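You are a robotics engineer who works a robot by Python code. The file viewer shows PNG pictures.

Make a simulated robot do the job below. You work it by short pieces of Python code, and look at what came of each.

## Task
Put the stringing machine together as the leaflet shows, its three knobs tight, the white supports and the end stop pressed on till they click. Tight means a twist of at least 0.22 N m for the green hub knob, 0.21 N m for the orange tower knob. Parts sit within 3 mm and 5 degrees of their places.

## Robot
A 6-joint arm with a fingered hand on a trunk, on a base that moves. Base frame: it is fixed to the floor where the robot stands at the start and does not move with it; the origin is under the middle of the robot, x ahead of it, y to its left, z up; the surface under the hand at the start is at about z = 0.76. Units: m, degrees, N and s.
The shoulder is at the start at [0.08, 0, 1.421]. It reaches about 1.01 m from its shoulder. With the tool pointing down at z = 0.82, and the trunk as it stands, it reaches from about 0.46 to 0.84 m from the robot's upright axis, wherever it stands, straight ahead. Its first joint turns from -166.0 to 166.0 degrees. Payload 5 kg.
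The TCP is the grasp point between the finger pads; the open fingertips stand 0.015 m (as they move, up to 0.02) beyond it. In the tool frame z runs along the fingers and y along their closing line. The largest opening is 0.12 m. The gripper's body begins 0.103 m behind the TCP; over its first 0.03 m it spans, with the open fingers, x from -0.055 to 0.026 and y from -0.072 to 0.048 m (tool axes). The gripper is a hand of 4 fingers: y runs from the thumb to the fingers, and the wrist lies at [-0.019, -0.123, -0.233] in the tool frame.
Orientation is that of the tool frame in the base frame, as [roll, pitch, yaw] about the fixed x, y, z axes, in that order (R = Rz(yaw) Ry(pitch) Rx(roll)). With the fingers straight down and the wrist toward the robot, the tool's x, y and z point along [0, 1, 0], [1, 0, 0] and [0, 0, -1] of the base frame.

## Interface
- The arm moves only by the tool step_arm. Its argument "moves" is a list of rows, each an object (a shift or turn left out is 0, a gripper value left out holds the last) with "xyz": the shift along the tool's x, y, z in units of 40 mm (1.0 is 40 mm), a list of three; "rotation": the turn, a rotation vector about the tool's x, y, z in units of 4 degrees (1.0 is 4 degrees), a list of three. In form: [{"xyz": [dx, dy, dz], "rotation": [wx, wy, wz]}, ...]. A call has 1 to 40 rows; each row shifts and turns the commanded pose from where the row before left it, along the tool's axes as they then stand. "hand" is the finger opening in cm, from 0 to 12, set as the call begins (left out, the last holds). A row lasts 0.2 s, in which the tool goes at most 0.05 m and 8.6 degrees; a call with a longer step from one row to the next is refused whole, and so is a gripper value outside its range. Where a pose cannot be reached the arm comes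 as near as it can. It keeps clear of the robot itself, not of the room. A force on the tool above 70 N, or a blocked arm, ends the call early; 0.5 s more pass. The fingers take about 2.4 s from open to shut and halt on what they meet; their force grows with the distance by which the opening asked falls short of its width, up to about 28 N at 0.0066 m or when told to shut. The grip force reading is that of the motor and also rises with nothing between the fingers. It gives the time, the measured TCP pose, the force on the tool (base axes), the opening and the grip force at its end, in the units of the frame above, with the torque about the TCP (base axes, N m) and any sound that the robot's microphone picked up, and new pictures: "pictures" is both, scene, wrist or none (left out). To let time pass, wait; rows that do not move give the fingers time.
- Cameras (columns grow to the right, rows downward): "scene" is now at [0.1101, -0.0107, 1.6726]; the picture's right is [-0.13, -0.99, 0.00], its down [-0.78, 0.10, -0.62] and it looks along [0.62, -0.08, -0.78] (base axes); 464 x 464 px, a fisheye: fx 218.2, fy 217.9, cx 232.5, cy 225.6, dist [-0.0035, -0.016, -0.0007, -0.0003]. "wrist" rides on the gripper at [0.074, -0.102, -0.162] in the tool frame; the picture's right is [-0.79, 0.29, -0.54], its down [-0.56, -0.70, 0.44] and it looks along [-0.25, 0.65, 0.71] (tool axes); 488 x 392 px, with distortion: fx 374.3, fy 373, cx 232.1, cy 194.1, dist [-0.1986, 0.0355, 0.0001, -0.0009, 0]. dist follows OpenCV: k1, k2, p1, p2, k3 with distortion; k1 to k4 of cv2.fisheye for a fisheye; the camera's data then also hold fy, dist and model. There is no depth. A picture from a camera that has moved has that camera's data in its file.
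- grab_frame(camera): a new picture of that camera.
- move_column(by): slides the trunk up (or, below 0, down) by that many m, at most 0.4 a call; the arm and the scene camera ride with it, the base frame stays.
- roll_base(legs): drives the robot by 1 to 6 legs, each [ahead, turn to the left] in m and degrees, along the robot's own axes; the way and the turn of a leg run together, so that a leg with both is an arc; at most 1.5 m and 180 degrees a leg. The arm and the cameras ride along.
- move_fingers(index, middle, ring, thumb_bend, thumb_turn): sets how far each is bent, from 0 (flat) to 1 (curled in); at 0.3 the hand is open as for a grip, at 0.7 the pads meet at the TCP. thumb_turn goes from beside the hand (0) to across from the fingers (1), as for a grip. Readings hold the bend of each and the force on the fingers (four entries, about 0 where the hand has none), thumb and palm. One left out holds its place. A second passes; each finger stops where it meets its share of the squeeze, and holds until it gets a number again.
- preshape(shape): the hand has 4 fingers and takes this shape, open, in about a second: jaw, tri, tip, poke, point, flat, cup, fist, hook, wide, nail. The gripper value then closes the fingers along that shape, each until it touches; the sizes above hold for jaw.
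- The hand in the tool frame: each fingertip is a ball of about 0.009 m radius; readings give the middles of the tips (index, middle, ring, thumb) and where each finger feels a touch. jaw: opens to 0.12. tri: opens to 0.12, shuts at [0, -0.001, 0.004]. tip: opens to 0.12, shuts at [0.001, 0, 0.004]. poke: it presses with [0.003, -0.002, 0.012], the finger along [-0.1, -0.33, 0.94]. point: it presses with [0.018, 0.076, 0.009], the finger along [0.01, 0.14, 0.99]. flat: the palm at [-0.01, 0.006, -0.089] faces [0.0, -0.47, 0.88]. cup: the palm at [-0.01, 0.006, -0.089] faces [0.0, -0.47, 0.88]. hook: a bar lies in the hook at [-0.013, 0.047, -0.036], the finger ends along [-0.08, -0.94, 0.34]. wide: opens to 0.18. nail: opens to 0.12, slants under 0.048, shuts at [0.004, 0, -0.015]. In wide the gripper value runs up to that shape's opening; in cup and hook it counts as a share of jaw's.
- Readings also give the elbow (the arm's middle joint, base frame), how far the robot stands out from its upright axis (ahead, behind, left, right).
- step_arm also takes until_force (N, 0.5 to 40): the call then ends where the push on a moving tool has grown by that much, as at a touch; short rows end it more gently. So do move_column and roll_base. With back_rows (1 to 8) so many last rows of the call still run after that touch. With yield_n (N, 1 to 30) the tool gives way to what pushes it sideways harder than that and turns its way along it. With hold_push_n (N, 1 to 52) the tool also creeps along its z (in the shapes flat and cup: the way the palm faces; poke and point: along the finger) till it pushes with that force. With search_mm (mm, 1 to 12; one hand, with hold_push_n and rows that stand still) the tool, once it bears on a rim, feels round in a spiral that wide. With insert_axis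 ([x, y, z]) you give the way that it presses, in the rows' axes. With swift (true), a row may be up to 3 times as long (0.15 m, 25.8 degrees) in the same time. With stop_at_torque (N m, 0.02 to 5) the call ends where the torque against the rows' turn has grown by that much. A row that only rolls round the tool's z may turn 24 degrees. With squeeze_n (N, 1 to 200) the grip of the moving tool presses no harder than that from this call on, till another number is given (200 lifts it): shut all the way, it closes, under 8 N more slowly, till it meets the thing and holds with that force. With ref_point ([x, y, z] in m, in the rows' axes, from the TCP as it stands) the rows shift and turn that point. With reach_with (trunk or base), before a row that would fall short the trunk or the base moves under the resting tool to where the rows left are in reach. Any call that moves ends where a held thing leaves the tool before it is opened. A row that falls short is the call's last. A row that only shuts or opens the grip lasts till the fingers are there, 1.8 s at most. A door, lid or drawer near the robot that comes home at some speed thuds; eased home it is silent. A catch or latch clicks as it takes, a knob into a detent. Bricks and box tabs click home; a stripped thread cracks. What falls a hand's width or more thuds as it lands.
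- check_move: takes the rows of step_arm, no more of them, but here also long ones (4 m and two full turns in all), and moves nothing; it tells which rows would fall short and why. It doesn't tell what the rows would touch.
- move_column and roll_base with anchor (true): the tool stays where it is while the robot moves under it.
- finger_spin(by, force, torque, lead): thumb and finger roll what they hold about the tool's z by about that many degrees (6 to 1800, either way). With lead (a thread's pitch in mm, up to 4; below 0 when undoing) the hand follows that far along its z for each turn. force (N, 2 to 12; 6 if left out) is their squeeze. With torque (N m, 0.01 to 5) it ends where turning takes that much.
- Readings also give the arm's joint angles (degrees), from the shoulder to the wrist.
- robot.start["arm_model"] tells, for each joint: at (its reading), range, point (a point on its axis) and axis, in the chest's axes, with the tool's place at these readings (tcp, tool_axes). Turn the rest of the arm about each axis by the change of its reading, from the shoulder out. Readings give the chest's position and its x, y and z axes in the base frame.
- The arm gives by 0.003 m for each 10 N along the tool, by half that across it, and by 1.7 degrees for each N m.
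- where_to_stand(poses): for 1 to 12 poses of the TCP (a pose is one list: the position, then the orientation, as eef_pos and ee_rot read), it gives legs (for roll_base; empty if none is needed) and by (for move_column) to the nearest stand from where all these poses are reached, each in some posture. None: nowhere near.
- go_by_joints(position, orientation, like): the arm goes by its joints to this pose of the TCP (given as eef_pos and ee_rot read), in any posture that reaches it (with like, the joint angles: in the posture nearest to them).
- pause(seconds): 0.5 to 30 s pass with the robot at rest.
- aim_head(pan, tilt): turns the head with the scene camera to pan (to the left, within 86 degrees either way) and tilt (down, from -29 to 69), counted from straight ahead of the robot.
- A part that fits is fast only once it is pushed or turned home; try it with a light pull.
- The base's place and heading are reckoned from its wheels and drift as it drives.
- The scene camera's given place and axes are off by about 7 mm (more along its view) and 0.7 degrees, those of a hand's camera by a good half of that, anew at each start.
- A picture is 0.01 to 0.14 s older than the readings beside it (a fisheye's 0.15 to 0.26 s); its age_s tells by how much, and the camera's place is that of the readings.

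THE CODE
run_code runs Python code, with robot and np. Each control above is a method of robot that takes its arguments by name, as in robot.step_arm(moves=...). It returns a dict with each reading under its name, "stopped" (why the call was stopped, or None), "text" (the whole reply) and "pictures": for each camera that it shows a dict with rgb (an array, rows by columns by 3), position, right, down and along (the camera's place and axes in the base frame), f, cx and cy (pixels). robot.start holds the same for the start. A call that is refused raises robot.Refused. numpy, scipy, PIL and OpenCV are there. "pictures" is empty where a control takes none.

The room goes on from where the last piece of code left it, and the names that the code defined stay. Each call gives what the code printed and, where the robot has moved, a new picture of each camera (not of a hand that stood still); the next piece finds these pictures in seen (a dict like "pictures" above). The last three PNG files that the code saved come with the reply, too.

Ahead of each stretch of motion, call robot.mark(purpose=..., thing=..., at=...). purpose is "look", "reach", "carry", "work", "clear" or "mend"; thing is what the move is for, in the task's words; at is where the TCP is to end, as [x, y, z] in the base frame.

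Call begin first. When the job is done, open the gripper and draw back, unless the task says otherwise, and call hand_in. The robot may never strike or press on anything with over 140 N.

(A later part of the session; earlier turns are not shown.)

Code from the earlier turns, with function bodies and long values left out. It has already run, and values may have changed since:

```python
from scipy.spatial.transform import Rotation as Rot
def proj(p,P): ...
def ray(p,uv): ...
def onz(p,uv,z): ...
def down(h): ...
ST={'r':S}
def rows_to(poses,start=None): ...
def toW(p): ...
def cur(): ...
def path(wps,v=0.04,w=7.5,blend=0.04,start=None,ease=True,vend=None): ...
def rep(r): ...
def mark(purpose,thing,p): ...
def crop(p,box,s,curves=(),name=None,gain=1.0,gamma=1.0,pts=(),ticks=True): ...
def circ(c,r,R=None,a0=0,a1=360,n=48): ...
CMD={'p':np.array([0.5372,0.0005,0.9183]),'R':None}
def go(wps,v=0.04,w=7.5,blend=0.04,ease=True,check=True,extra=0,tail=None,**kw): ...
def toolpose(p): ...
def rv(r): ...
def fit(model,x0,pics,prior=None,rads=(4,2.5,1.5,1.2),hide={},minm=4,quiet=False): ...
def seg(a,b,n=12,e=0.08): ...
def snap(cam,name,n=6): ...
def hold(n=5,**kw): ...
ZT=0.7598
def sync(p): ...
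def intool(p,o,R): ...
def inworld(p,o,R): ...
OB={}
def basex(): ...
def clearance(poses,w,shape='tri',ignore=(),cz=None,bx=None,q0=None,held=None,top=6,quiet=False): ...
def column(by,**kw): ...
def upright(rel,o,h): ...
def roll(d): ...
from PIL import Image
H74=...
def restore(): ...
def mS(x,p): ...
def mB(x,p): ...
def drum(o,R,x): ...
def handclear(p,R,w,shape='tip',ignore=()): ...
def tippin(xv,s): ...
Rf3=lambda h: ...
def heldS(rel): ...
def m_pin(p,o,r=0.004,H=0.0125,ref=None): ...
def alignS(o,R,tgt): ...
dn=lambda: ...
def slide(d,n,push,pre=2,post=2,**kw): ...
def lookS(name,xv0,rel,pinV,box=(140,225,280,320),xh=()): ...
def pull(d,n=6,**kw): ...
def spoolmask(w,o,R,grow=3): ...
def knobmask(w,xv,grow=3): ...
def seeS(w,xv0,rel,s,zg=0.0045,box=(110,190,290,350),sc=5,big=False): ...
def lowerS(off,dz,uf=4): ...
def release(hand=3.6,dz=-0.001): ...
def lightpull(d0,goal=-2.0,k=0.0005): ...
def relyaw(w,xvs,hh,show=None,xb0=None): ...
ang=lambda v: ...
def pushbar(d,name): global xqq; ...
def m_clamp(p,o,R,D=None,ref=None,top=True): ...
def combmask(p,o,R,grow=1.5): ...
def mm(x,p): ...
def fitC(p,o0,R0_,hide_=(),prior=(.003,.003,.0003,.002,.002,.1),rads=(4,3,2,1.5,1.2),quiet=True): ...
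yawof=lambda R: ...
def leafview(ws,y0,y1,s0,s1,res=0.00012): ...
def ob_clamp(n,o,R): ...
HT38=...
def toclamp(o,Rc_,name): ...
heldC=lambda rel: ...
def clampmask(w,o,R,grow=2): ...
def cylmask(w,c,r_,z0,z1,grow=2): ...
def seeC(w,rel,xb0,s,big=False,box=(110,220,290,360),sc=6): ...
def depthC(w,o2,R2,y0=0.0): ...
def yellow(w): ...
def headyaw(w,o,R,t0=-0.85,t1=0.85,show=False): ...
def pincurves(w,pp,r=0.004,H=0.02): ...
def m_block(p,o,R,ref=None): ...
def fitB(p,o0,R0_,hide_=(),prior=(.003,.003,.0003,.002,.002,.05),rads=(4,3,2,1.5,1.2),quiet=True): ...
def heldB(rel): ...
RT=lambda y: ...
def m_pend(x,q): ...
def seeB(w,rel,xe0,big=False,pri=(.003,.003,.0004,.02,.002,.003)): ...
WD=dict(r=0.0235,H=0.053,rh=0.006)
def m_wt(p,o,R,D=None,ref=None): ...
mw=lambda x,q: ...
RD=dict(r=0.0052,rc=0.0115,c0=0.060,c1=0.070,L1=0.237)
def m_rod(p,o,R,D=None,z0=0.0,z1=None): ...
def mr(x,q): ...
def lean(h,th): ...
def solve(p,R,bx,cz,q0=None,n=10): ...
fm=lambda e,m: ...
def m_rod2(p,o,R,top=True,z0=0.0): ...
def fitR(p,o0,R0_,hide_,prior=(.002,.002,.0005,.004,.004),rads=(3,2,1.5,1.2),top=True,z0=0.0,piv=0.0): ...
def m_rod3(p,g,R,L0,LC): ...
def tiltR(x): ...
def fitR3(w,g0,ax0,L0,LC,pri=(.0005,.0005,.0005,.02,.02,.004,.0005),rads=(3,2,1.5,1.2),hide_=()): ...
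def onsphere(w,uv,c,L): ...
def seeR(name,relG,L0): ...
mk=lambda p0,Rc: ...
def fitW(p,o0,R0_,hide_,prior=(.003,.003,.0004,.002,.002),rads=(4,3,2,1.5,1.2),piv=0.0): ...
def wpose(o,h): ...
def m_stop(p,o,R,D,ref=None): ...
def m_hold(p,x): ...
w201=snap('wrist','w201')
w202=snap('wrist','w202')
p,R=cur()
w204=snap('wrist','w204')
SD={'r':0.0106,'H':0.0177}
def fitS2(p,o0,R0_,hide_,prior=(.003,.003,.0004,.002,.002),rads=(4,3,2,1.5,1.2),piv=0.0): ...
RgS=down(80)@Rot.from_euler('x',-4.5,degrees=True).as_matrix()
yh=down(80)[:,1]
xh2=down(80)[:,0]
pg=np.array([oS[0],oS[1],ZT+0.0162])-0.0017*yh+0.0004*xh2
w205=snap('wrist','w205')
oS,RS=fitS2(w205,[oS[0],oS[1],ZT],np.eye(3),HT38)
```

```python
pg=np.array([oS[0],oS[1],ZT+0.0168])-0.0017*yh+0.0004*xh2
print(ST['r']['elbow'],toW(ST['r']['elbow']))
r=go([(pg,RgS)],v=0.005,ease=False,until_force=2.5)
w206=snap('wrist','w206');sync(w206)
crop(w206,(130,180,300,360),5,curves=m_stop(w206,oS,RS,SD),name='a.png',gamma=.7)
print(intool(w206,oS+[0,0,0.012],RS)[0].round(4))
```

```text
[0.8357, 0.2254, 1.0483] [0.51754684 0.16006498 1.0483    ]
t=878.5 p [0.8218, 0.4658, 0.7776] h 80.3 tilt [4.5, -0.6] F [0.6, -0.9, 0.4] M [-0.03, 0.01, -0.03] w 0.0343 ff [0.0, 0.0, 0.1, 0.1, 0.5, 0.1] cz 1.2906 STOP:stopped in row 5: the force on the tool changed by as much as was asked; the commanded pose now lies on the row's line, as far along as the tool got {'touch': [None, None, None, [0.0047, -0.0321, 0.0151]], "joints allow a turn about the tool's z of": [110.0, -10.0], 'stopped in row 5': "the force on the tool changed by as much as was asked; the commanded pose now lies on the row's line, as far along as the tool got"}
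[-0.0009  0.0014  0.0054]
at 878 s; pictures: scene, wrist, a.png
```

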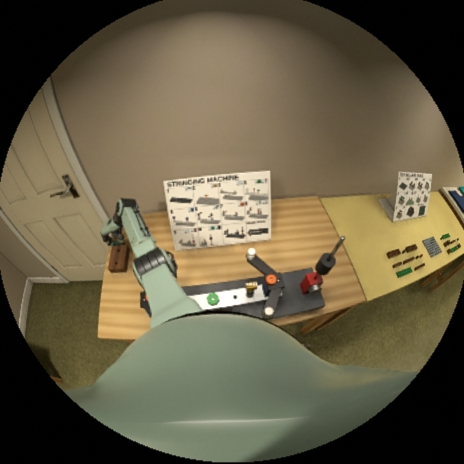

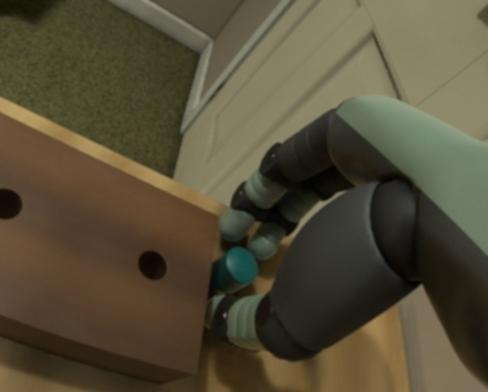

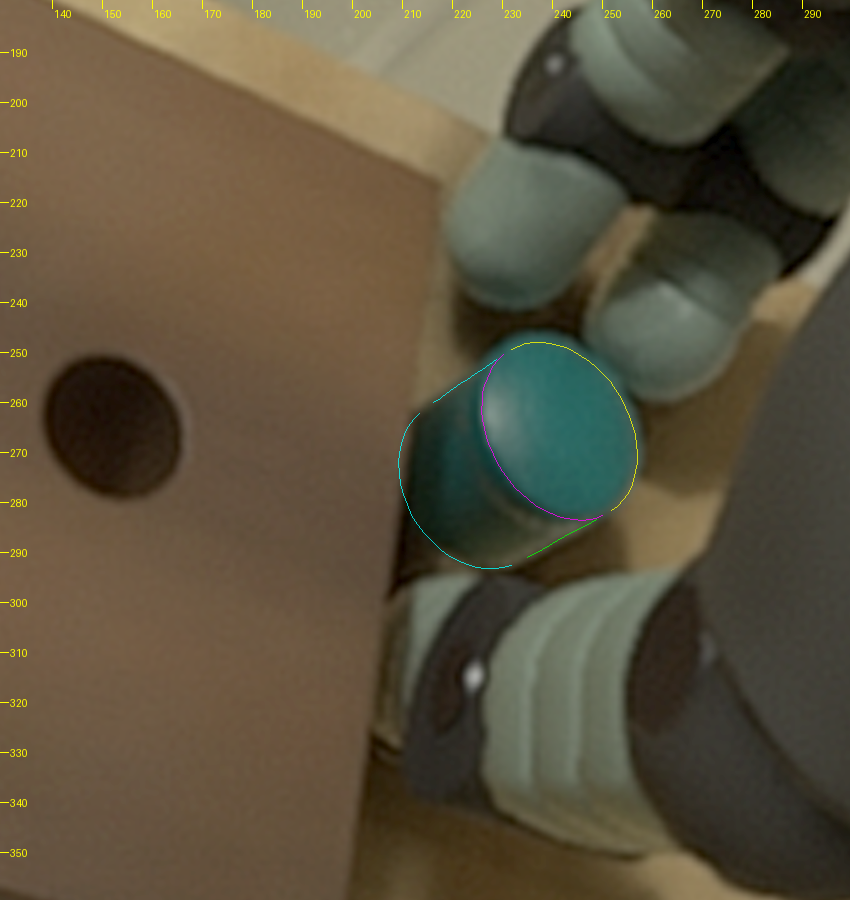

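```python
R=CMD['R']
r=rep(robot.step_arm(moves=[{'xyz':(R.T@[0,0,0.0007]/0.04).tolist()}]+[{'xyz':[0,0,0]}]*4,hand=0,squeeze_n=24))
w207=snap('wrist','w207');sync(w207)
print(r['fingertips'])
crop(w207,(180,200,310,340),7,name='a.png',gamma=.7)
```

```text
t=880.6 p [0.8218, 0.4661, 0.7792] h 80.3 tilt [4.5, -0.6] F [0.7, -0.3, -0.1] M [0.07, -0.02, -0.01] w 0.013 ff [6.5, 7.1, 0.0, 0.1, 14.2, 0.0] cz 1.2906  {'mean force': [-0.05, -0.03, 0.12], 'touch': [[0.0072, 0.0063, 0.0036], [-0.0088, 0.0087, 0.004], None, [-0.0011, -0.0096, 0.0022]], "joints allow a turn about the tool's z of": [110.0, -10.0]}
[[0.0114, 0.0113, 0.0054], [-0.0123, 0.0154, 0.0035], [-0.0327, -0.0068, -0.0745], [0.0002, -0.0173, 0.002]]
at 881 s; pictures: scene, wrist, a.png
```

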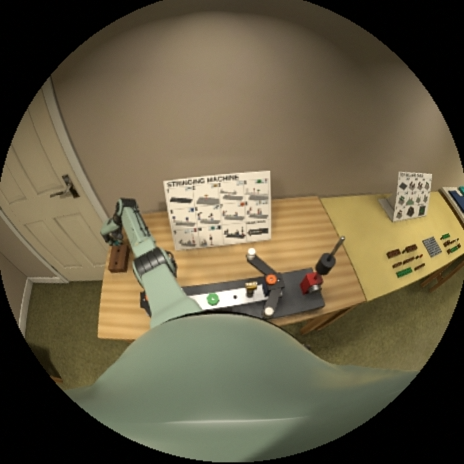

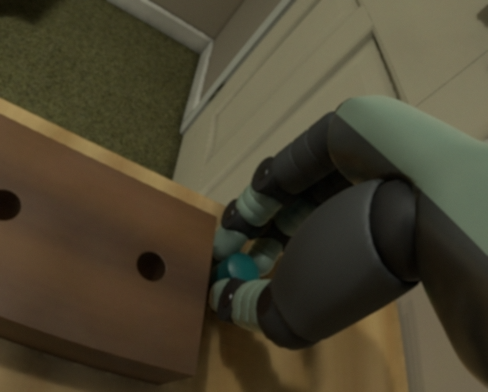

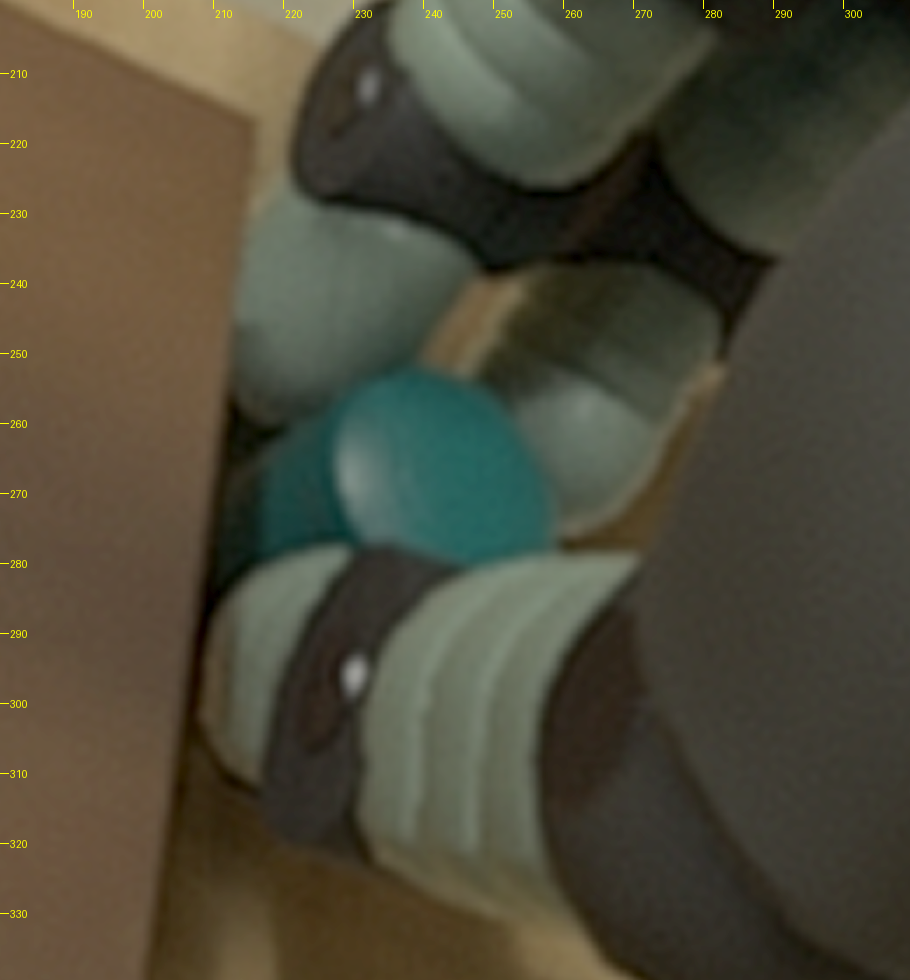

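```python
mark('carry','the end stop',[0.514,-0.325,1.135])
oS0=oS.copy()
r=go([(CMD['p']+[0,0,0.03],CMD['R'])],v=0.01,extra=1)
w208=snap('wrist','w208',10);sync(w208)
print(r['fingertips'])
crop(w208,(180,200,310,340),7,name='a.png',gamma=.7)
```

```text
t=882.2 p [0.8231, 0.4657, 0.8101] h 80.3 tilt [4.5, -0.6] F [-0.0, 0.1, -0.2] M [-0.01, -0.03, -0.01] w 0.0127 ff [6.4, 7.2, 0.0, 0.0, 14.0, 0.1] cz 1.2906  {'touch': [[0.0069, 0.0071, 0.0031], [-0.0081, 0.0092, 0.0035], None, [-0.001, -0.01, 0.0018]], "joints allow a turn about the tool's z of": [120.0, -10.0]}
   read-cmd mm [1.7, -0.4, 1.9] deg [0.06, 0.0, 0.11]
[[0.0114, 0.0113, 0.0054], [-0.0123, 0.0154, 0.0035], [-0.0334, -0.0049, -0.0774], [0.0002, -0.0173, 0.002]]
at 882 s; pictures: scene, wrist, a.png
```

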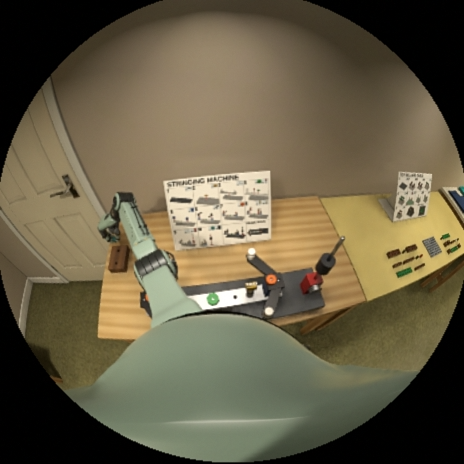

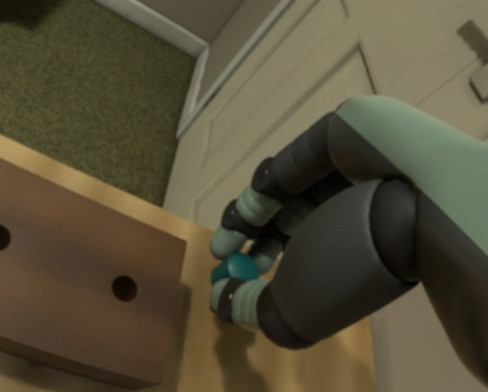

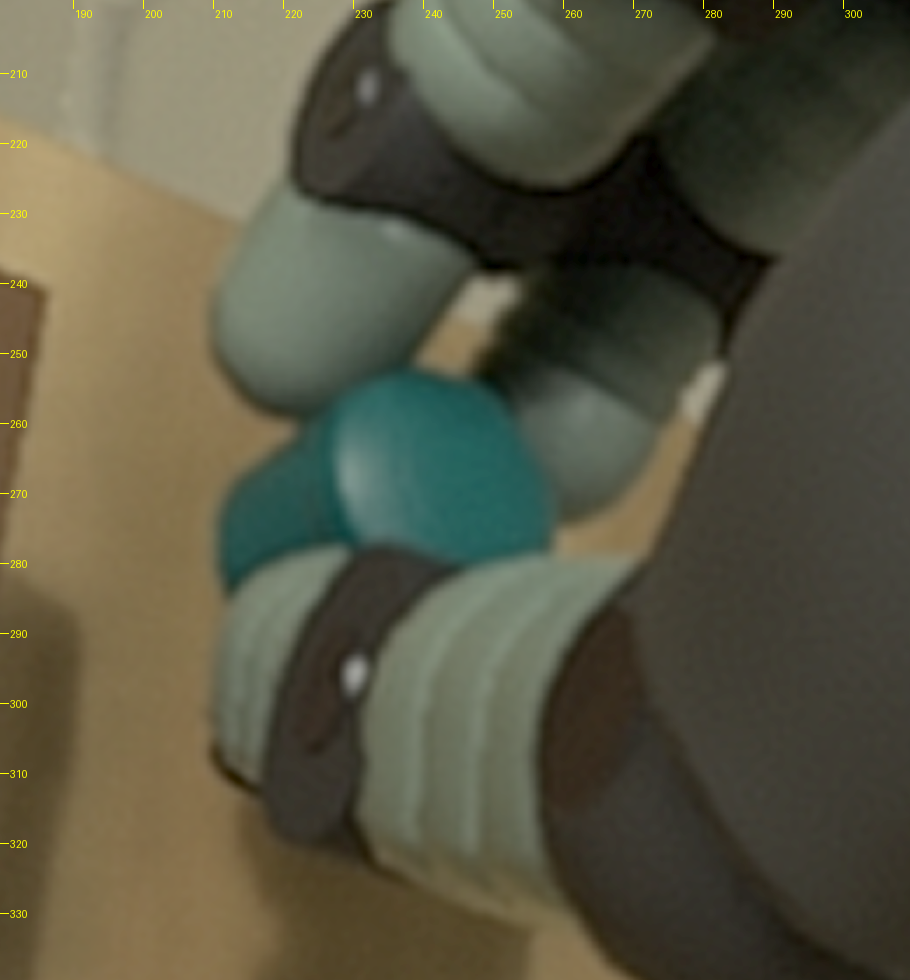

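```python
HS=[[(208,288),(214,281),(221,277.5),(231,276.5),(238,277.5),(246,279),(256,277.5),(272,277),(272,335),(208,335)]]
o7,R7=fitS2(w207,[oS0[0],oS0[1]-0.001,ZT],np.eye(3),HS+[[(200,200),(216,216),(208,300),(190,300)]],prior=(.002,.002,.0005,.01,.01))
relT0=intool(w207,o7,R7)
o8,R8=fitS2(w208,*inworld(w208,*relT0),HS,prior=(.001,.001,.0005,.03,.03),piv=0.015)
relT=intool(w208,o8,R8)
print(o7.round(4),R7[:,2].round(3),(relT0[0]*1e3).round(1));print(o8.round(4),R8[:,2].round(3),(relT[0]*1e3).round(1),((relT[0]+relT[1]@[0,0,.015])*1e3).round(1))
# centre from the three fingertips
T=np.array(r['fingertips'])[[0,1,3]];Tl=(T-relT[0])@relT[1];print('tips in stop frame',(Tl*1e3).round(1),np.hypot(Tl[:,0],Tl[:,1]).round(4))
crop(w208,(195,235,275,305),12,curves=m_stop(w208,o8,R8,SD),name='a.png',gamma=.7)
OB.pop('stop',None)
G=np.vstack([circ(np.array([0,0,z]),SD['r']-0.003,np.eye(3),n=8) for z in (0.003,0.017)])
heldT=(relT[0]+G@relT[1].T,np.full(len(G),0.003))
bx=basex()
for cz in(1.53,1.555):
    print(cz,[(h,fm(*solve(*upright(relT,[0.514,-0.325,1.14],h),bx,cz)[1:])) for h in(-70,-60,-50,-40,-30,-20)])
print(ST['r']['trunk travel left (down, up)'])
```

```text
fit [0.0013, 0.0, 0.0001, 0.0066, 0.0087] sd(e-3) [0.33, 0.37, 0.47, 8.07, 6.45] n 52 med px 0.14
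fit [-0.0003, -0.0005, 0.0006, -0.0212, -0.004] sd(e-3) [0.25, 0.3, 0.41, 11.22, 5.68] n 58 med px 0.14
[0.8243 0.4664 0.7599] [ 0.009 -0.007  1.   ] [-2.9 -0.6 18.3]
[0.8248 0.4652 0.7922] [0.005 0.014 1.   ] [-2.7 -1.3 17.7] [-2.7  0.1  2.7]
tips in stop frame [[-12.   13.7  13.4]
 [ 12.1  13.5  15.6]
 [ -5.9 -16.6  14.1]] [0.0182 0.0181 0.0176]
1.53 [(-70, 'm 7(j2)'), (-60, 'm 6(j2)'), (-50, 'm 6(j2)'), (-40, 'm 7(j2)'), (-30, 'm 9(j2)'), (-20, 'm 8(j4)')]
1.555 [(-70, 'm 9(j2)'), (-60, 'm 8(j2)'), (-50, 'm 8(j2)'), (-40, 'm 9(j2)'), (-30, 'm11(j2)'), (-20, 'm12(j4)')]
[-0.57, 0.27]
at 882 s; pictures: a.png
```

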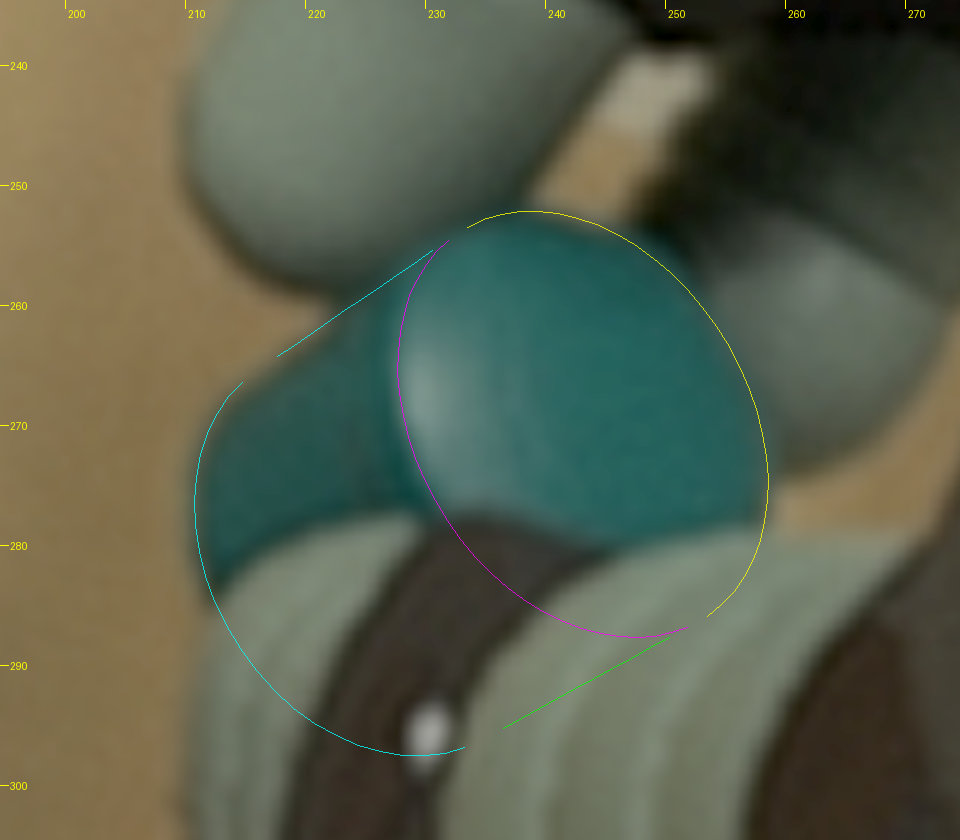

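```python
r=column(0.263)
p0,Rc=CMD['p'].copy(),CMD['R'].copy()
topR=np.array([0.5143,-0.3247,1.125])
for h in(-40,-30,-20):
    pT,RT=upright(relT,topR+[0,0,0.022],h);xw=RT[:,0].copy();xw[2]=0
    pl=pT-0.012*xw
    wps=[(np.array([0.72,0.15,1.13]),upright(relT,topR,35)[1]),(np.array([0.60,-0.19,1.166]),upright(relT,topR,h+15)[1]),(pl,RT)]
    ps=path(wps,0.04,7.5,0.06,start=(p0,Rc));ps2=ps+[(pT+[0,0,-d],RT) for d in(0.015,0.03,0.045)]
    print(h,len(ps));clearance(ps2[:-2],0.013,held=heldT,top=3)
    print(robot.check_move(moves=rows_to(ps2,(p0,Rc)))['text'][:600])
    Pt=(np.array([topR,topR-[0,0,0.03]])-pl)@RT;t_,Rt_=toolpose(w208);print(proj(w208,t_+Pt@Rt_.T).round())
```

```text
t=886.4 p [0.8212, 0.4654, 1.0713] h 80.1 tilt [4.4, -0.7] F [0.3, 0.0, 0.5] M [-0.02, -0.03, 0.0] w 0.012 ff [8.1, 8.1, 0.0, 0.0, 14.9, 0.0] cz 1.5527  {'touch': [[0.006, 0.007, 0.0037], [-0.0094, 0.0094, 0.0032], None, [0.0003, -0.0103, 0.003]]}
   read-cmd mm [-0.9, -0.3, -1.6]
-40 24
ik err 0.0000 elbow x 0.10 q [56.0, -0.0, 138.0, 11.0, -96.0, -11.0] min margin 5 step 14 | rod-HELD 5mm@24, weight-HELD 116mm@24, wall-palm 129mm@0
every row is in reach
fingertips at the last pose, as now bent (base frame): [[0.627, -0.207, 1.113], [0.607, -0.219, 1.114], [0.577, -0.202, 1.193], [0.607, -0.185, 1.112]]
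[[191. 283.]
 [170. 297.]]
-30 24
ik err 0.0000 elbow x 0.10 q [60.0, 1.0, 136.0, 20.0, -99.0, -20.0] min margin 6 step 14 | rod-HELD 5mm@24, weight-HELD 116mm@24, wall-palm 129mm@0
every row is in reach
fingertips at the last pose, as now bent (base frame): [[0.628, -0.204, 1.113], [0.61, -0.219, 1.115], [0.577, -0.207, 1.193], [0.604, -0.185, 1.113]]
[[191. 283.]
 [170. 297.]]
-20 24
ik err 0.0000 elbow x 0.11 q [64.0, 4.0, 133.0, 28.0, -102.0, -29.0] min margin 8 step 14 | rod-HELD 5mm@24, weight-HELD 116mm@24, wall-palm 129mm@0
every row is in reach
fingertips at the last pose, as now bent (base frame): [[0.628, -0.201, 1.113], [0.614, -0.219, 1.115], [0.579, -0.213, 1.193], [0.601, -0.187, 1.113]]
[[191. 283.]
 [170. 297.]]
at 886 s; pictures: scene, wrist
```

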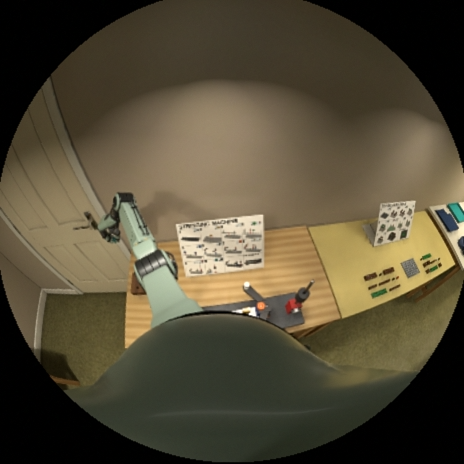

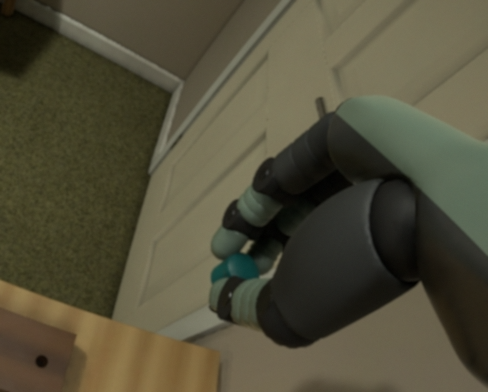

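```python
h=-25
pT,RT=upright(relT,topR+[0,0,0.022],h);xw=RT[:,0].copy();xw[2]=0
pl=pT-0.012*xw
wps=[(np.array([0.72,0.15,1.13]),upright(relT,topR,35)[1]),(np.array([0.60,-0.19,1.168]),upright(relT,topR,h+15)[1]),(pl,RT)]
ps=path(wps,0.04,7.5,0.06,start=(p0,Rc));q,e,best=clearance(ps,0.013,held=heldT,top=3)
assert best['rod'][0]>0.015
r=go(wps,v=0.04,w=7.5,blend=0.06,extra=2)
w209=snap('wrist','w209',10);sync(w209);print(r['fingertips'])
crop(w209,(100,215,290,392),5,name='a.png',gamma=.7)
```

```text
ik err 0.0000 elbow x 0.11 q [64.0, 5.0, 135.0, 26.0, -103.0, -24.0] min margin 7 step 14 | rod-HELD 20mm@23, wall-palm 129mm@0, weight-HELD 131mm@23
t=891.7 p [0.5066, -0.3316, 1.1622] h -25.0 tilt [-2.3, -5.1] F [0.1, 0.2, -0.7] M [-0.01, -0.02, 0.0] w 0.0108 ff [11.1, 15.0, 0.1, 0.1, 21.4, 0.1] cz 1.5527  {'mean force': [-0.13, -0.06, 0.09], 'touch': [[0.0064, 0.0061, 0.0033], [-0.0086, 0.0103, 0.0041], None, [-0.0004, -0.0087, 0.0014]], "joints allow a turn about the tool's z of": [80.0, -30.0]}
   read-cmd mm [-3.5, 1.4, -2.5] deg [-0.09, -0.28, -0.04]
[[0.0118, 0.0098, 0.0041], [-0.0107, 0.0148, 0.0036], [-0.0334, -0.0049, -0.0774], [0.0009, -0.016, 0.0036]]
at 892 s; pictures: scene, wrist, a.png
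```

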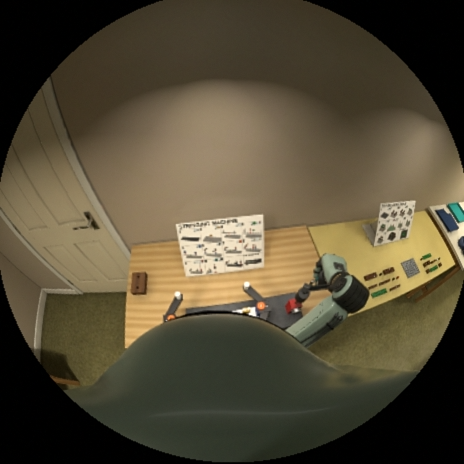

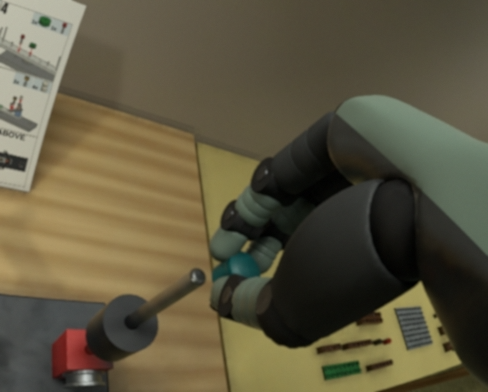

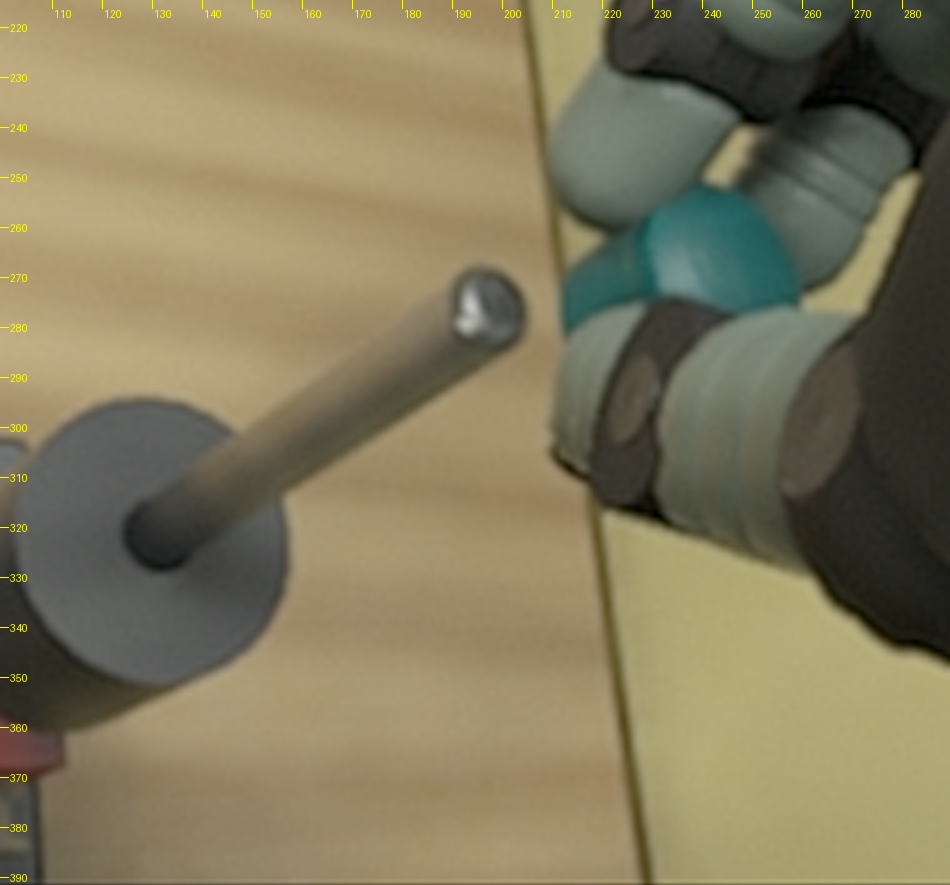

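```python
def m_top(p,ow,ot,rt=0.0038,ch=0.002,wt=True):
    """ow: centre of the weight's top face, ot: centre of the rod's top face"""
    a=(ot-ow)/np.linalg.norm(ot-ow);ax=np.cross([0,0,1.],a);s=np.linalg.norm(ax);R=rv(ax/s*np.arcsin(s)) if s>1e-9 else np.eye(3)
    L=np.linalg.norm(ot-ow);cl=R.T@(p['position']-ow);az=np.degrees(np.arctan2(cl[1],cl[0]));hh=np.degrees(np.arccos(RD['r']/np.hypot(*cl[:2])))
    out=[]
    for sg in(1,-1):
        t=np.radians(az+sg*hh);d=R@np.array([np.cos(t),np.sin(t),0])*RD['r'];out.append(seg(ow+d+a*0.005,ot+d-a*(ch+0.001),30,0.02))
    out.append(circ(ot,rt,R,az+110,az+250,10))
    for sg in(1,-1): out.append(circ(ot-a*ch,RD['r'],R,az+sg*80,az+sg*115,5))
    if wt: out+=[circ(ow,WD['r'],R,az-150,az+150,60),circ(ow,WD['rh'],R,az-70,az+70,10)]
    return out
def fitTop(p,ow,ot,hide_,sw=(.003,.003,.001),st=(.004,.004,.002),rads=(5,4,3,2,1.5,1.2),**k):
    ow=np.array(ow,float);ot=np.array(ot,float)
    x=fit(lambda x,q:m_top(q,ow+x[:3],ot+x[:3]+x[3:6],**k),np.zeros(6),[p],prior=list(sw)+list(st),hide={p['name']:list(hide_)},rads=rads,minm=1.5)
    return ow+x[:3],ot+x[:3]+x[3:6]
ims=[]
for p,hm in((w201,[H74]),(w202,[H74]),(w209,HS)):
    uv={'w201':((240.5,250.5),(305,48.5)),'w202':((131.5,314.5),(124,253.5)),'w209':((130.5,321.5),(197.5,275.5))}[p['name']]
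    a=onz(p,uv[0],1.0151);b=onz(p,uv[1],1.125)
    if p is w201:
        v=ray(p,uv[1]);t=((a[:2]-p['position'][:2])@v[:2])/(v[:2]@v[:2]);b=p['position']+t*v
    ow,ot=fitTop(p,a,b,hm,sw=(.003,.003,.002),st=(.004,.004,.004))
    print(p['name'],ow.round(4),ot.round(4),(ot-ow).round(4))
    u=proj(p,ot);hw=28 if p is w201 else 16
    ims.append(crop(p,(u[0]-hw,u[1]-hw,u[0]+hw,u[1]+hw),360/(2*hw),curves=m_top(p,ow,ot),gamma=.7))
M=Image.new('RGB',(1080,360))
for i,im in enumerate(ims):M.paste(im,(360*i,0))
M.save('b.png')
HS=[[(208,286),(214,279),(221,275),(231,273.5),(238,273),(246,275.5),(256,274.5),(272,275),(272,335),(208,335)]]
o9,R9=fitS2(w209,*inworld(w209,*relT),HS,prior=(.001,.001,.0007,.04,.04),piv=0.015);relT2=intool(w209,o9,R9)
T=np.array(r['fingertips'])[[0,1,3]];Tl=(T-relT2[0])@relT2[1];print(o9.round(4),R9[:,2].round(3),'tips',(Tl*1e3).round(1).tolist(),np.hypot(Tl[:,0],Tl[:,1]).round(4))
crop(w209,(100,235,275,365),6,curves=m_top(w209,ow,ot)+m_stop(w209,o9,R9,SD),name='a.png',gamma=.7)
```

```text
fit [-0.0008, 0.0018, 0.0014, -0.0009, -0.001, 0.0001] sd(e-3) [0.2, 0.2, 0.48, 0.35, 0.45, 0.56] n 90 med px 0.10
w201 [ 0.5125 -0.3228  1.0165] [ 0.5126 -0.3231  1.1293] [ 1.000e-04 -3.000e-04  1.128e-01]
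fit [-0.003, 0.0009, 0.0047, 0.001, -0.0001, -0.0008] sd(e-3) [0.26, 0.11, 0.73, 0.89, 0.34, 1.71] n 150 med px 0.18
w202 [ 0.5111 -0.3234  1.0198] [ 0.5126 -0.3239  1.1289] [ 0.0015 -0.0004  0.1091]
fit [-0.0015, 0.0014, 0.0045, -0.0006, 0.001, 0.0017] sd(e-3) [0.19, 0.26, 0.65, 0.55, 0.79, 1.37] n 148 med px 0.18
w209 [ 0.5132 -0.3239  1.0196] [ 0.5141 -0.325   1.1312] [ 0.001  -0.0011  0.1116]
fit [0.0003, -0.0002, 0.0011, 0.036, 0.0462] sd(e-3) [0.3, 0.4, 0.51, 6.65, 11.84] n 53 med px 0.19
[ 0.506  -0.3339  1.1461] [ 0.043 -0.036  0.998] tips [[-12.7, 11.9, 13.8], [10.3, 12.9, 15.3], [-6.3, -15.2, 10.6]] [0.0174 0.0165 0.0164]
at 892 s; pictures: b.png, a.png
```

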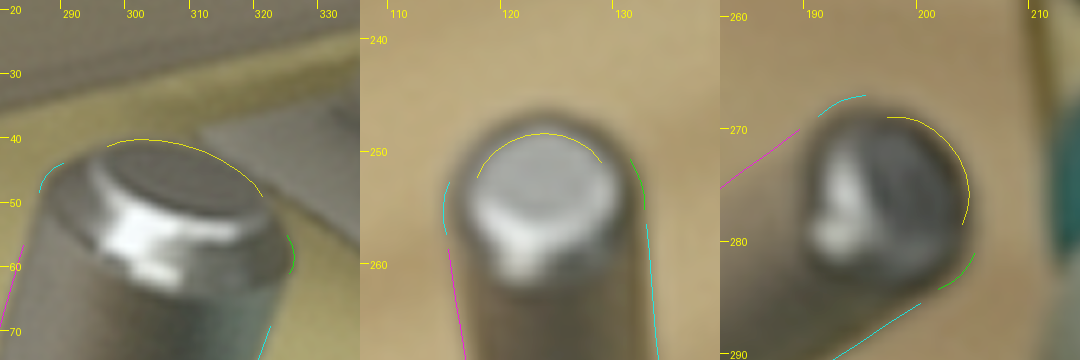

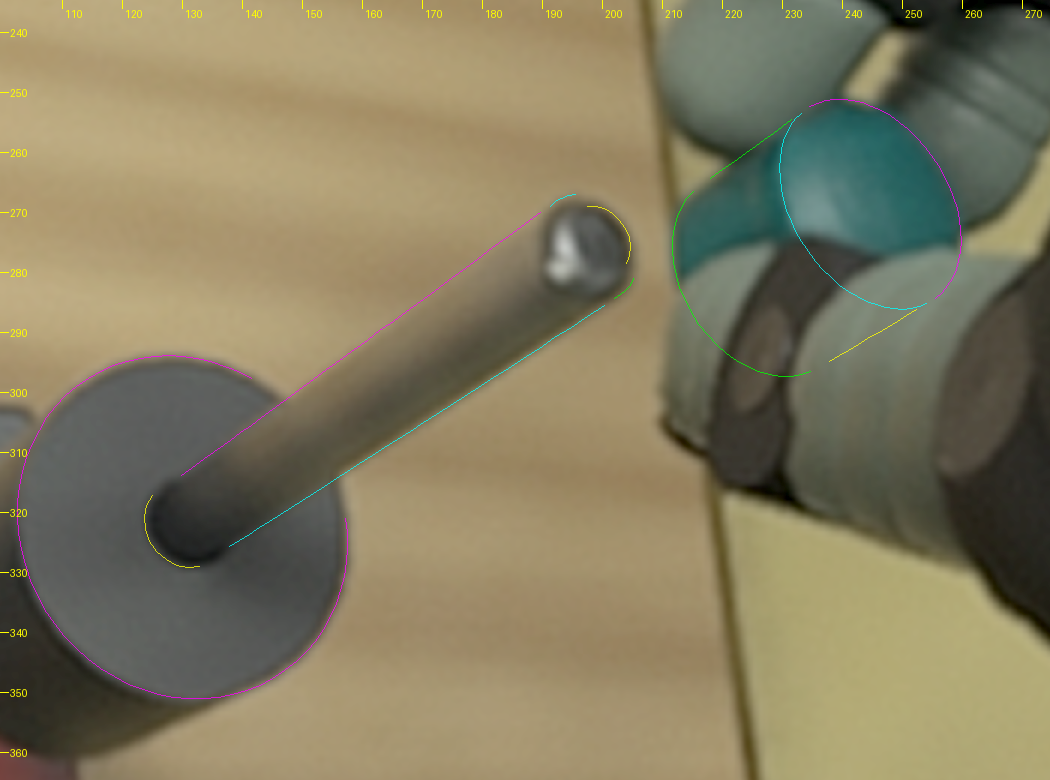

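```python
uvT=proj(w209,ot);topR=onz(w209,uvT,1.129);print(topR)
pA,RA=alignS(o9,R9,topR+[0,0,0.005])
r=go([(pA+[0,0,0.004],RA),(pA,RA)],v=0.008,w=2,blend=0.004,extra=2)
w210=snap('wrist','w210',10);sync(w210);print(r['fingertips'])
o10,R10=fitS2(w210,*inworld(w210,*relT2),HS,prior=(.001,.001,.0005,.03,.03),piv=0.015);relT3=intool(w210,o10,R10)
mS=cylmask(w210,o10,SD['r'],o10[2],o10[2]+0.02)
ow0=onz(w209,proj(w209,ow),1.129-0.1128)
ow2,ot2=fitTop(w210,ow0,topR,HS+mS,sw=(.002,.002,.001),st=(.0004,.0004,.0003))
print(o10.round(4),R10[:,2].round(3),ow0.round(4),ow2.round(4),ot2.round(4))
crop(w210,(100,235,275,365),6,curves=m_top(w210,ow2,ot2)+m_stop(w210,o10,R10,SD),name='a.png',gamma=.7)
crop(w210,(185,235,275,315),11,name='b.png',gamma=.7)
```

```text
[ 0.51511444 -0.32632938  1.129     ]
t=893.2 p [0.5151, -0.3219, 1.1485] h -25.0 tilt [-4.3, -7.8] F [0.0, -0.1, -0.5] M [-0.0, -0.01, 0.0] w 0.0109 ff [12.6, 16.2, 0.0, 0.0, 21.6, 0.2] cz 1.5527  {'mean force': [-0.08, 0.03, 0.59], 'touch': [[0.0065, 0.0062, 0.0044], [-0.0085, 0.0108, 0.0043], None, [-0.0004, -0.0096, 0.0021]], "joints allow a turn about the tool's z of": [90.0, -40.0]}
   read-cmd mm [-0.5, 1.5, -2.0] deg [-0.06, -0.32, -0.02]
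[[0.0118, 0.0098, 0.0041], [-0.0107, 0.0148, 0.0036], [-0.0334, -0.0049, -0.0774], [0.0014, -0.0153, 0.0022]]
fit [0.0005, -0.0001, 0.0005, -0.0054, 0.0254] sd(e-3) [0.27, 0.34, 0.4, 6.06, 11.94] n 53 med px 0.15
fit [-0.0013, 0.0023, 0.0022, -0.0003, 0.0003, 0.0] sd(e-3) [0.14, 0.21, 0.44, 0.21, 0.32, 0.3] n 122 med px 0.15
[ 0.5144 -0.3254  1.1332] [0.022 0.005 1.   ] [ 0.5141 -0.3252  1.0162] [ 0.5128 -0.3228  1.0184] [ 0.5134 -0.3237  1.1312]
at 893 s; pictures: scene, wrist, a.png, b.png
```

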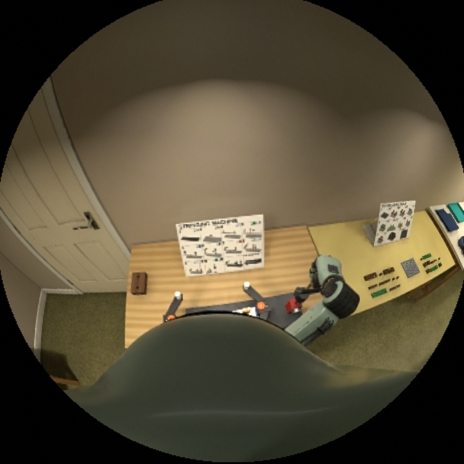

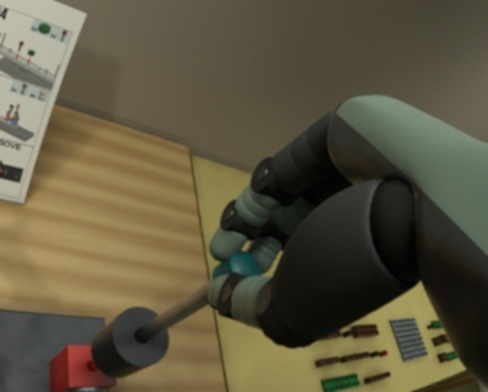

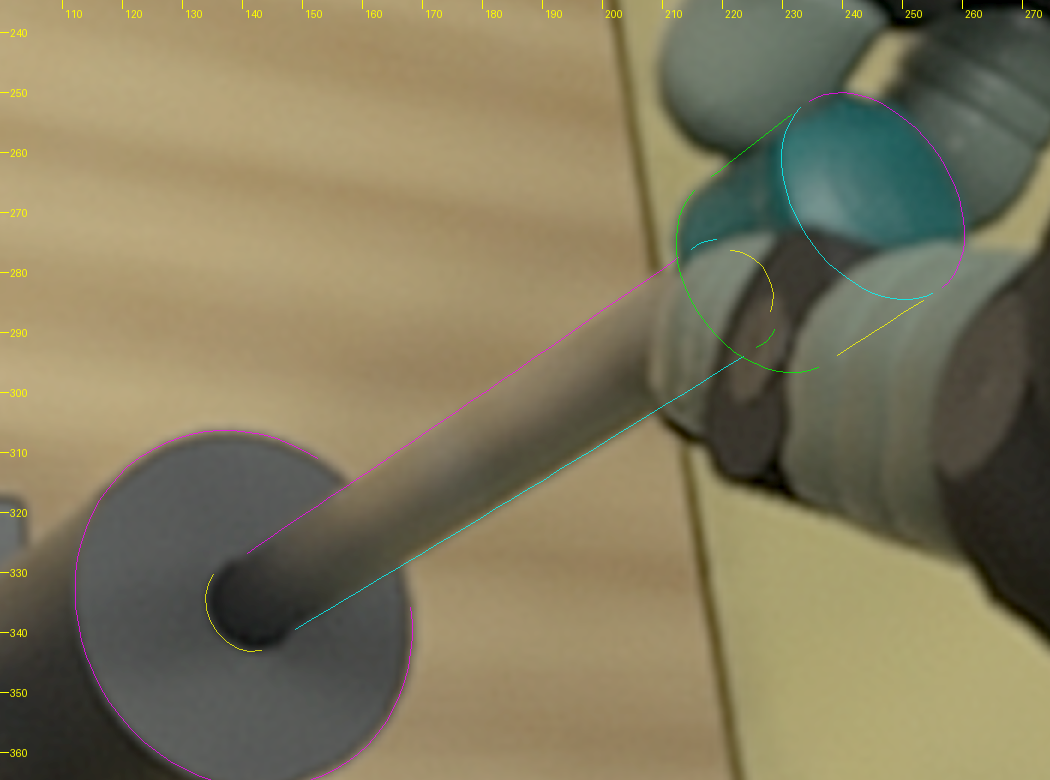

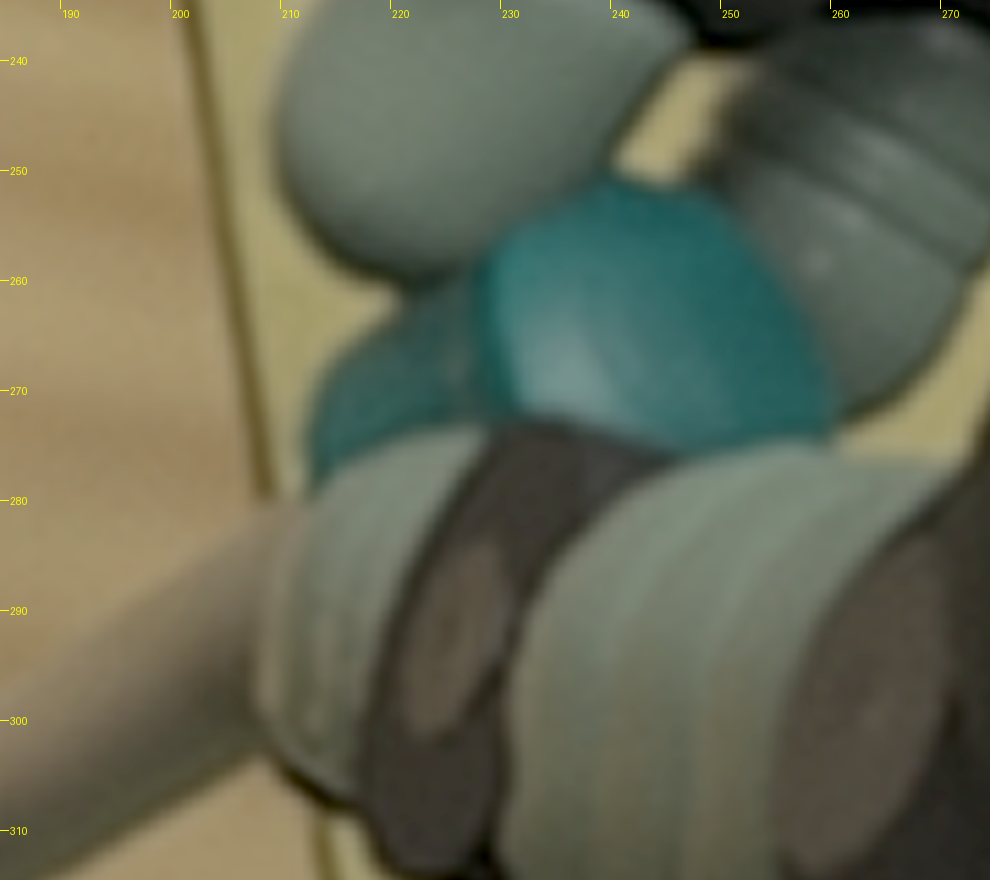

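```python
z0=CMD['p'][2]
r=lowerS([0.0003,-0.0004],0.02,uf=3)
w211=snap('wrist','w211',8);sync(w211);print(r['fingertips'],'down',round(z0-CMD['p'][2],4))
o11,R11=fitS2(w211,*inworld(w211,*relT3),HS,prior=(.001,.001,.0005,.03,.03),piv=0.015)
mS=cylmask(w211,o11,SD['r'],o11[2],o11[2]+0.02)
ow3,ot3=fitTop(w211,ow2-[-.0008,.0015,.0022],ot2-[-.0008,.0015,.0022],HS+mS,sw=(.002,.002,.0005),st=(.002,.002,.0003))
print(o11.round(4),R11[:,2].round(3),ow3.round(4),ot3.round(4))
crop(w211,(100,235,275,365),6,curves=m_top(w211,ow3,ot3)+m_stop(w211,o11,R11,SD),name='a.png',gamma=.7)
```

```text
t=895.3 p [0.5151, -0.3233, 1.1324] h -25.0 tilt [-4.3, -7.8] F [0.7, -0.3, 2.2] M [-0.01, -0.02, 0.01] w 0.0108 ff [12.2, 16.7, 0.1, 0.0, 21.4, 0.0] cz 1.5527 STOP:stopped in row 7: the force on the tool changed by as much as was asked; the commanded pose now lies on the row's line, as far along as the tool got {'touch': [[0.0071, 0.0083, 0.0028], [-0.0087, 0.0099, 0.0042], None, [0.0003, -0.0098, 0.0018]], "joints allow a turn about the tool's z of": [90.0, -50.0], 'stopped in row 7': "the force on the tool changed by as much as was asked; the commanded pose now lies on the row's line, as far along as the tool got"}
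[[0.0118, 0.0098, 0.0041], [-0.0107, 0.0148, 0.0036], [-0.0334, -0.0049, -0.0774], [0.0014, -0.0153, 0.0022]] down 0.0163
fit [-0.0001, 0.0, 0.0004, 0.0147, 0.0016] sd(e-3) [0.28, 0.36, 0.41, 6.38, 11.75] n 53 med px 0.14
fit [0.0002, -0.0002, 0.0004, -0.0004, 0.0014, -0.0] sd(e-3) [0.13, 0.2, 0.39, 0.4, 0.63, 0.3] n 111 med px 0.16
[ 0.5148 -0.3256  1.1173] [ 0.022 -0.009  1.   ] [ 0.5137 -0.3245  1.0167] [ 0.514  -0.324   1.1295]
at 895 s; pictures: scene, wrist, a.png
```

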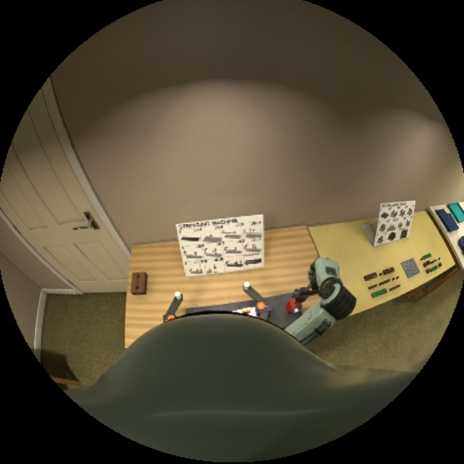

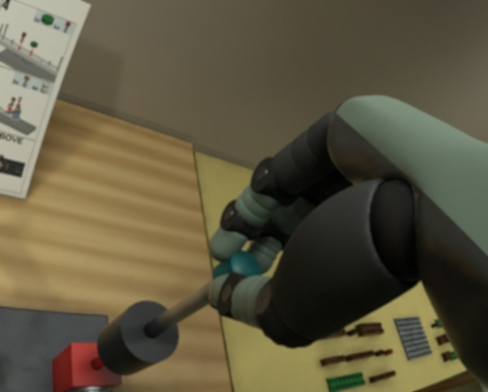

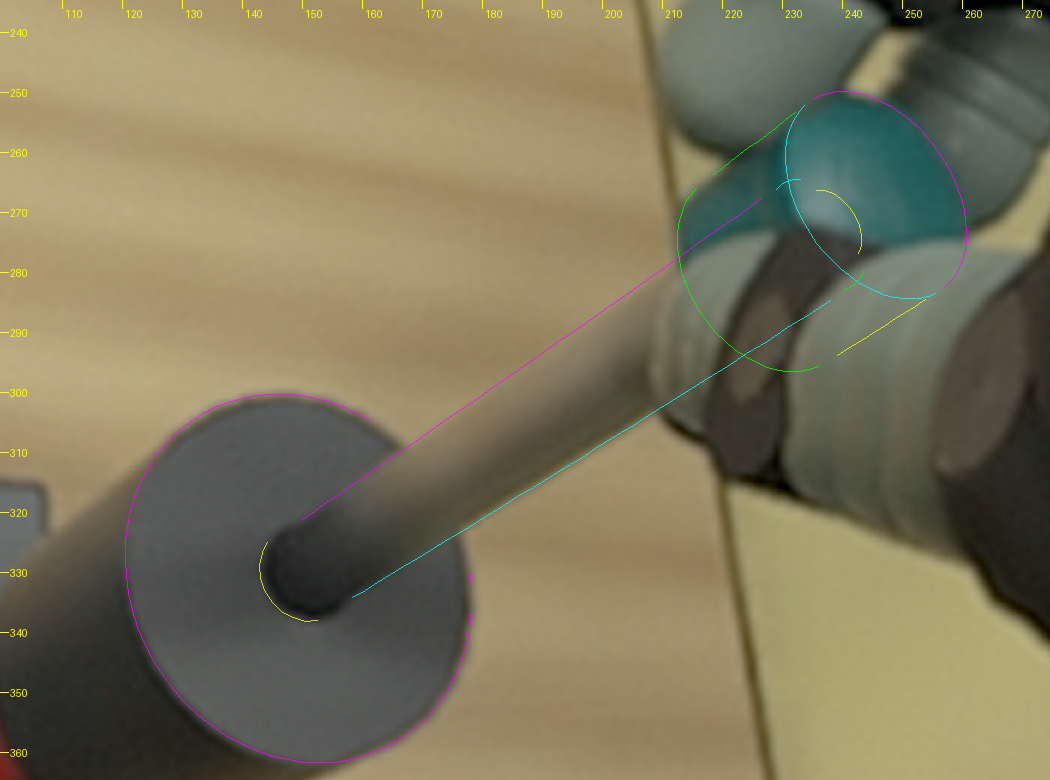

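```python
mark('work','the end stop',CMD['p']+[0,0,-0.003])
zc=CMD['p'][2]
r=hold(6,hold_push_n=13,insert_axis=dn())
print(r.get('heard'),r['fingertips'],'sank',round(zc-CMD['p'][2],4))
w212=snap('wrist','w212',8)
o12,R12=fitS2(w212,*inworld(w212,*intool(w211,o11,R11)),HS,prior=(.001,.001,.002,.03,.03),piv=0.015)
print(o12.round(4),R12[:,2].round(3))
crop(w212,(100,235,275,365),6,curves=m_stop(w212,o12,R12,SD),name='a.png',gamma=.7)
```

```text
t=896.6 p [0.5154, -0.3229, 1.13] h -25.1 tilt [-4.5, -7.7] F [-0.4, 1.0, 11.7] M [0.05, 0.05, 0.02] w 0.0113 ff [12.0, 17.8, 0.0, 0.0, 22.7, 0.0] cz 1.5516  {'mean force': [-0.13, 0.06, 8.91], 'touch': [[0.0065, 0.0078, 0.0031], [-0.009, 0.011, 0.0022], None, [-0.001, -0.0068, 0.0023]], "joints allow a turn about the tool's z of": [90.0, -50.0], 'heard': 'snap'}
snap [[0.0111, 0.0084, 0.003], [-0.0107, 0.0148, 0.0036], [-0.0334, -0.0049, -0.0774], [0.0014, -0.0153, 0.0022]] sank 0.0029
fit [-0.0006, -0.0, 0.0024, -0.003, -0.0177] sd(e-3) [0.41, 0.55, 0.61, 6.02, 12.41] n 54 med px 0.14
[ 0.5146 -0.3259  1.117 ] [ 0.004 -0.004  1.   ]
at 897 s; pictures: scene, wrist, a.png
```

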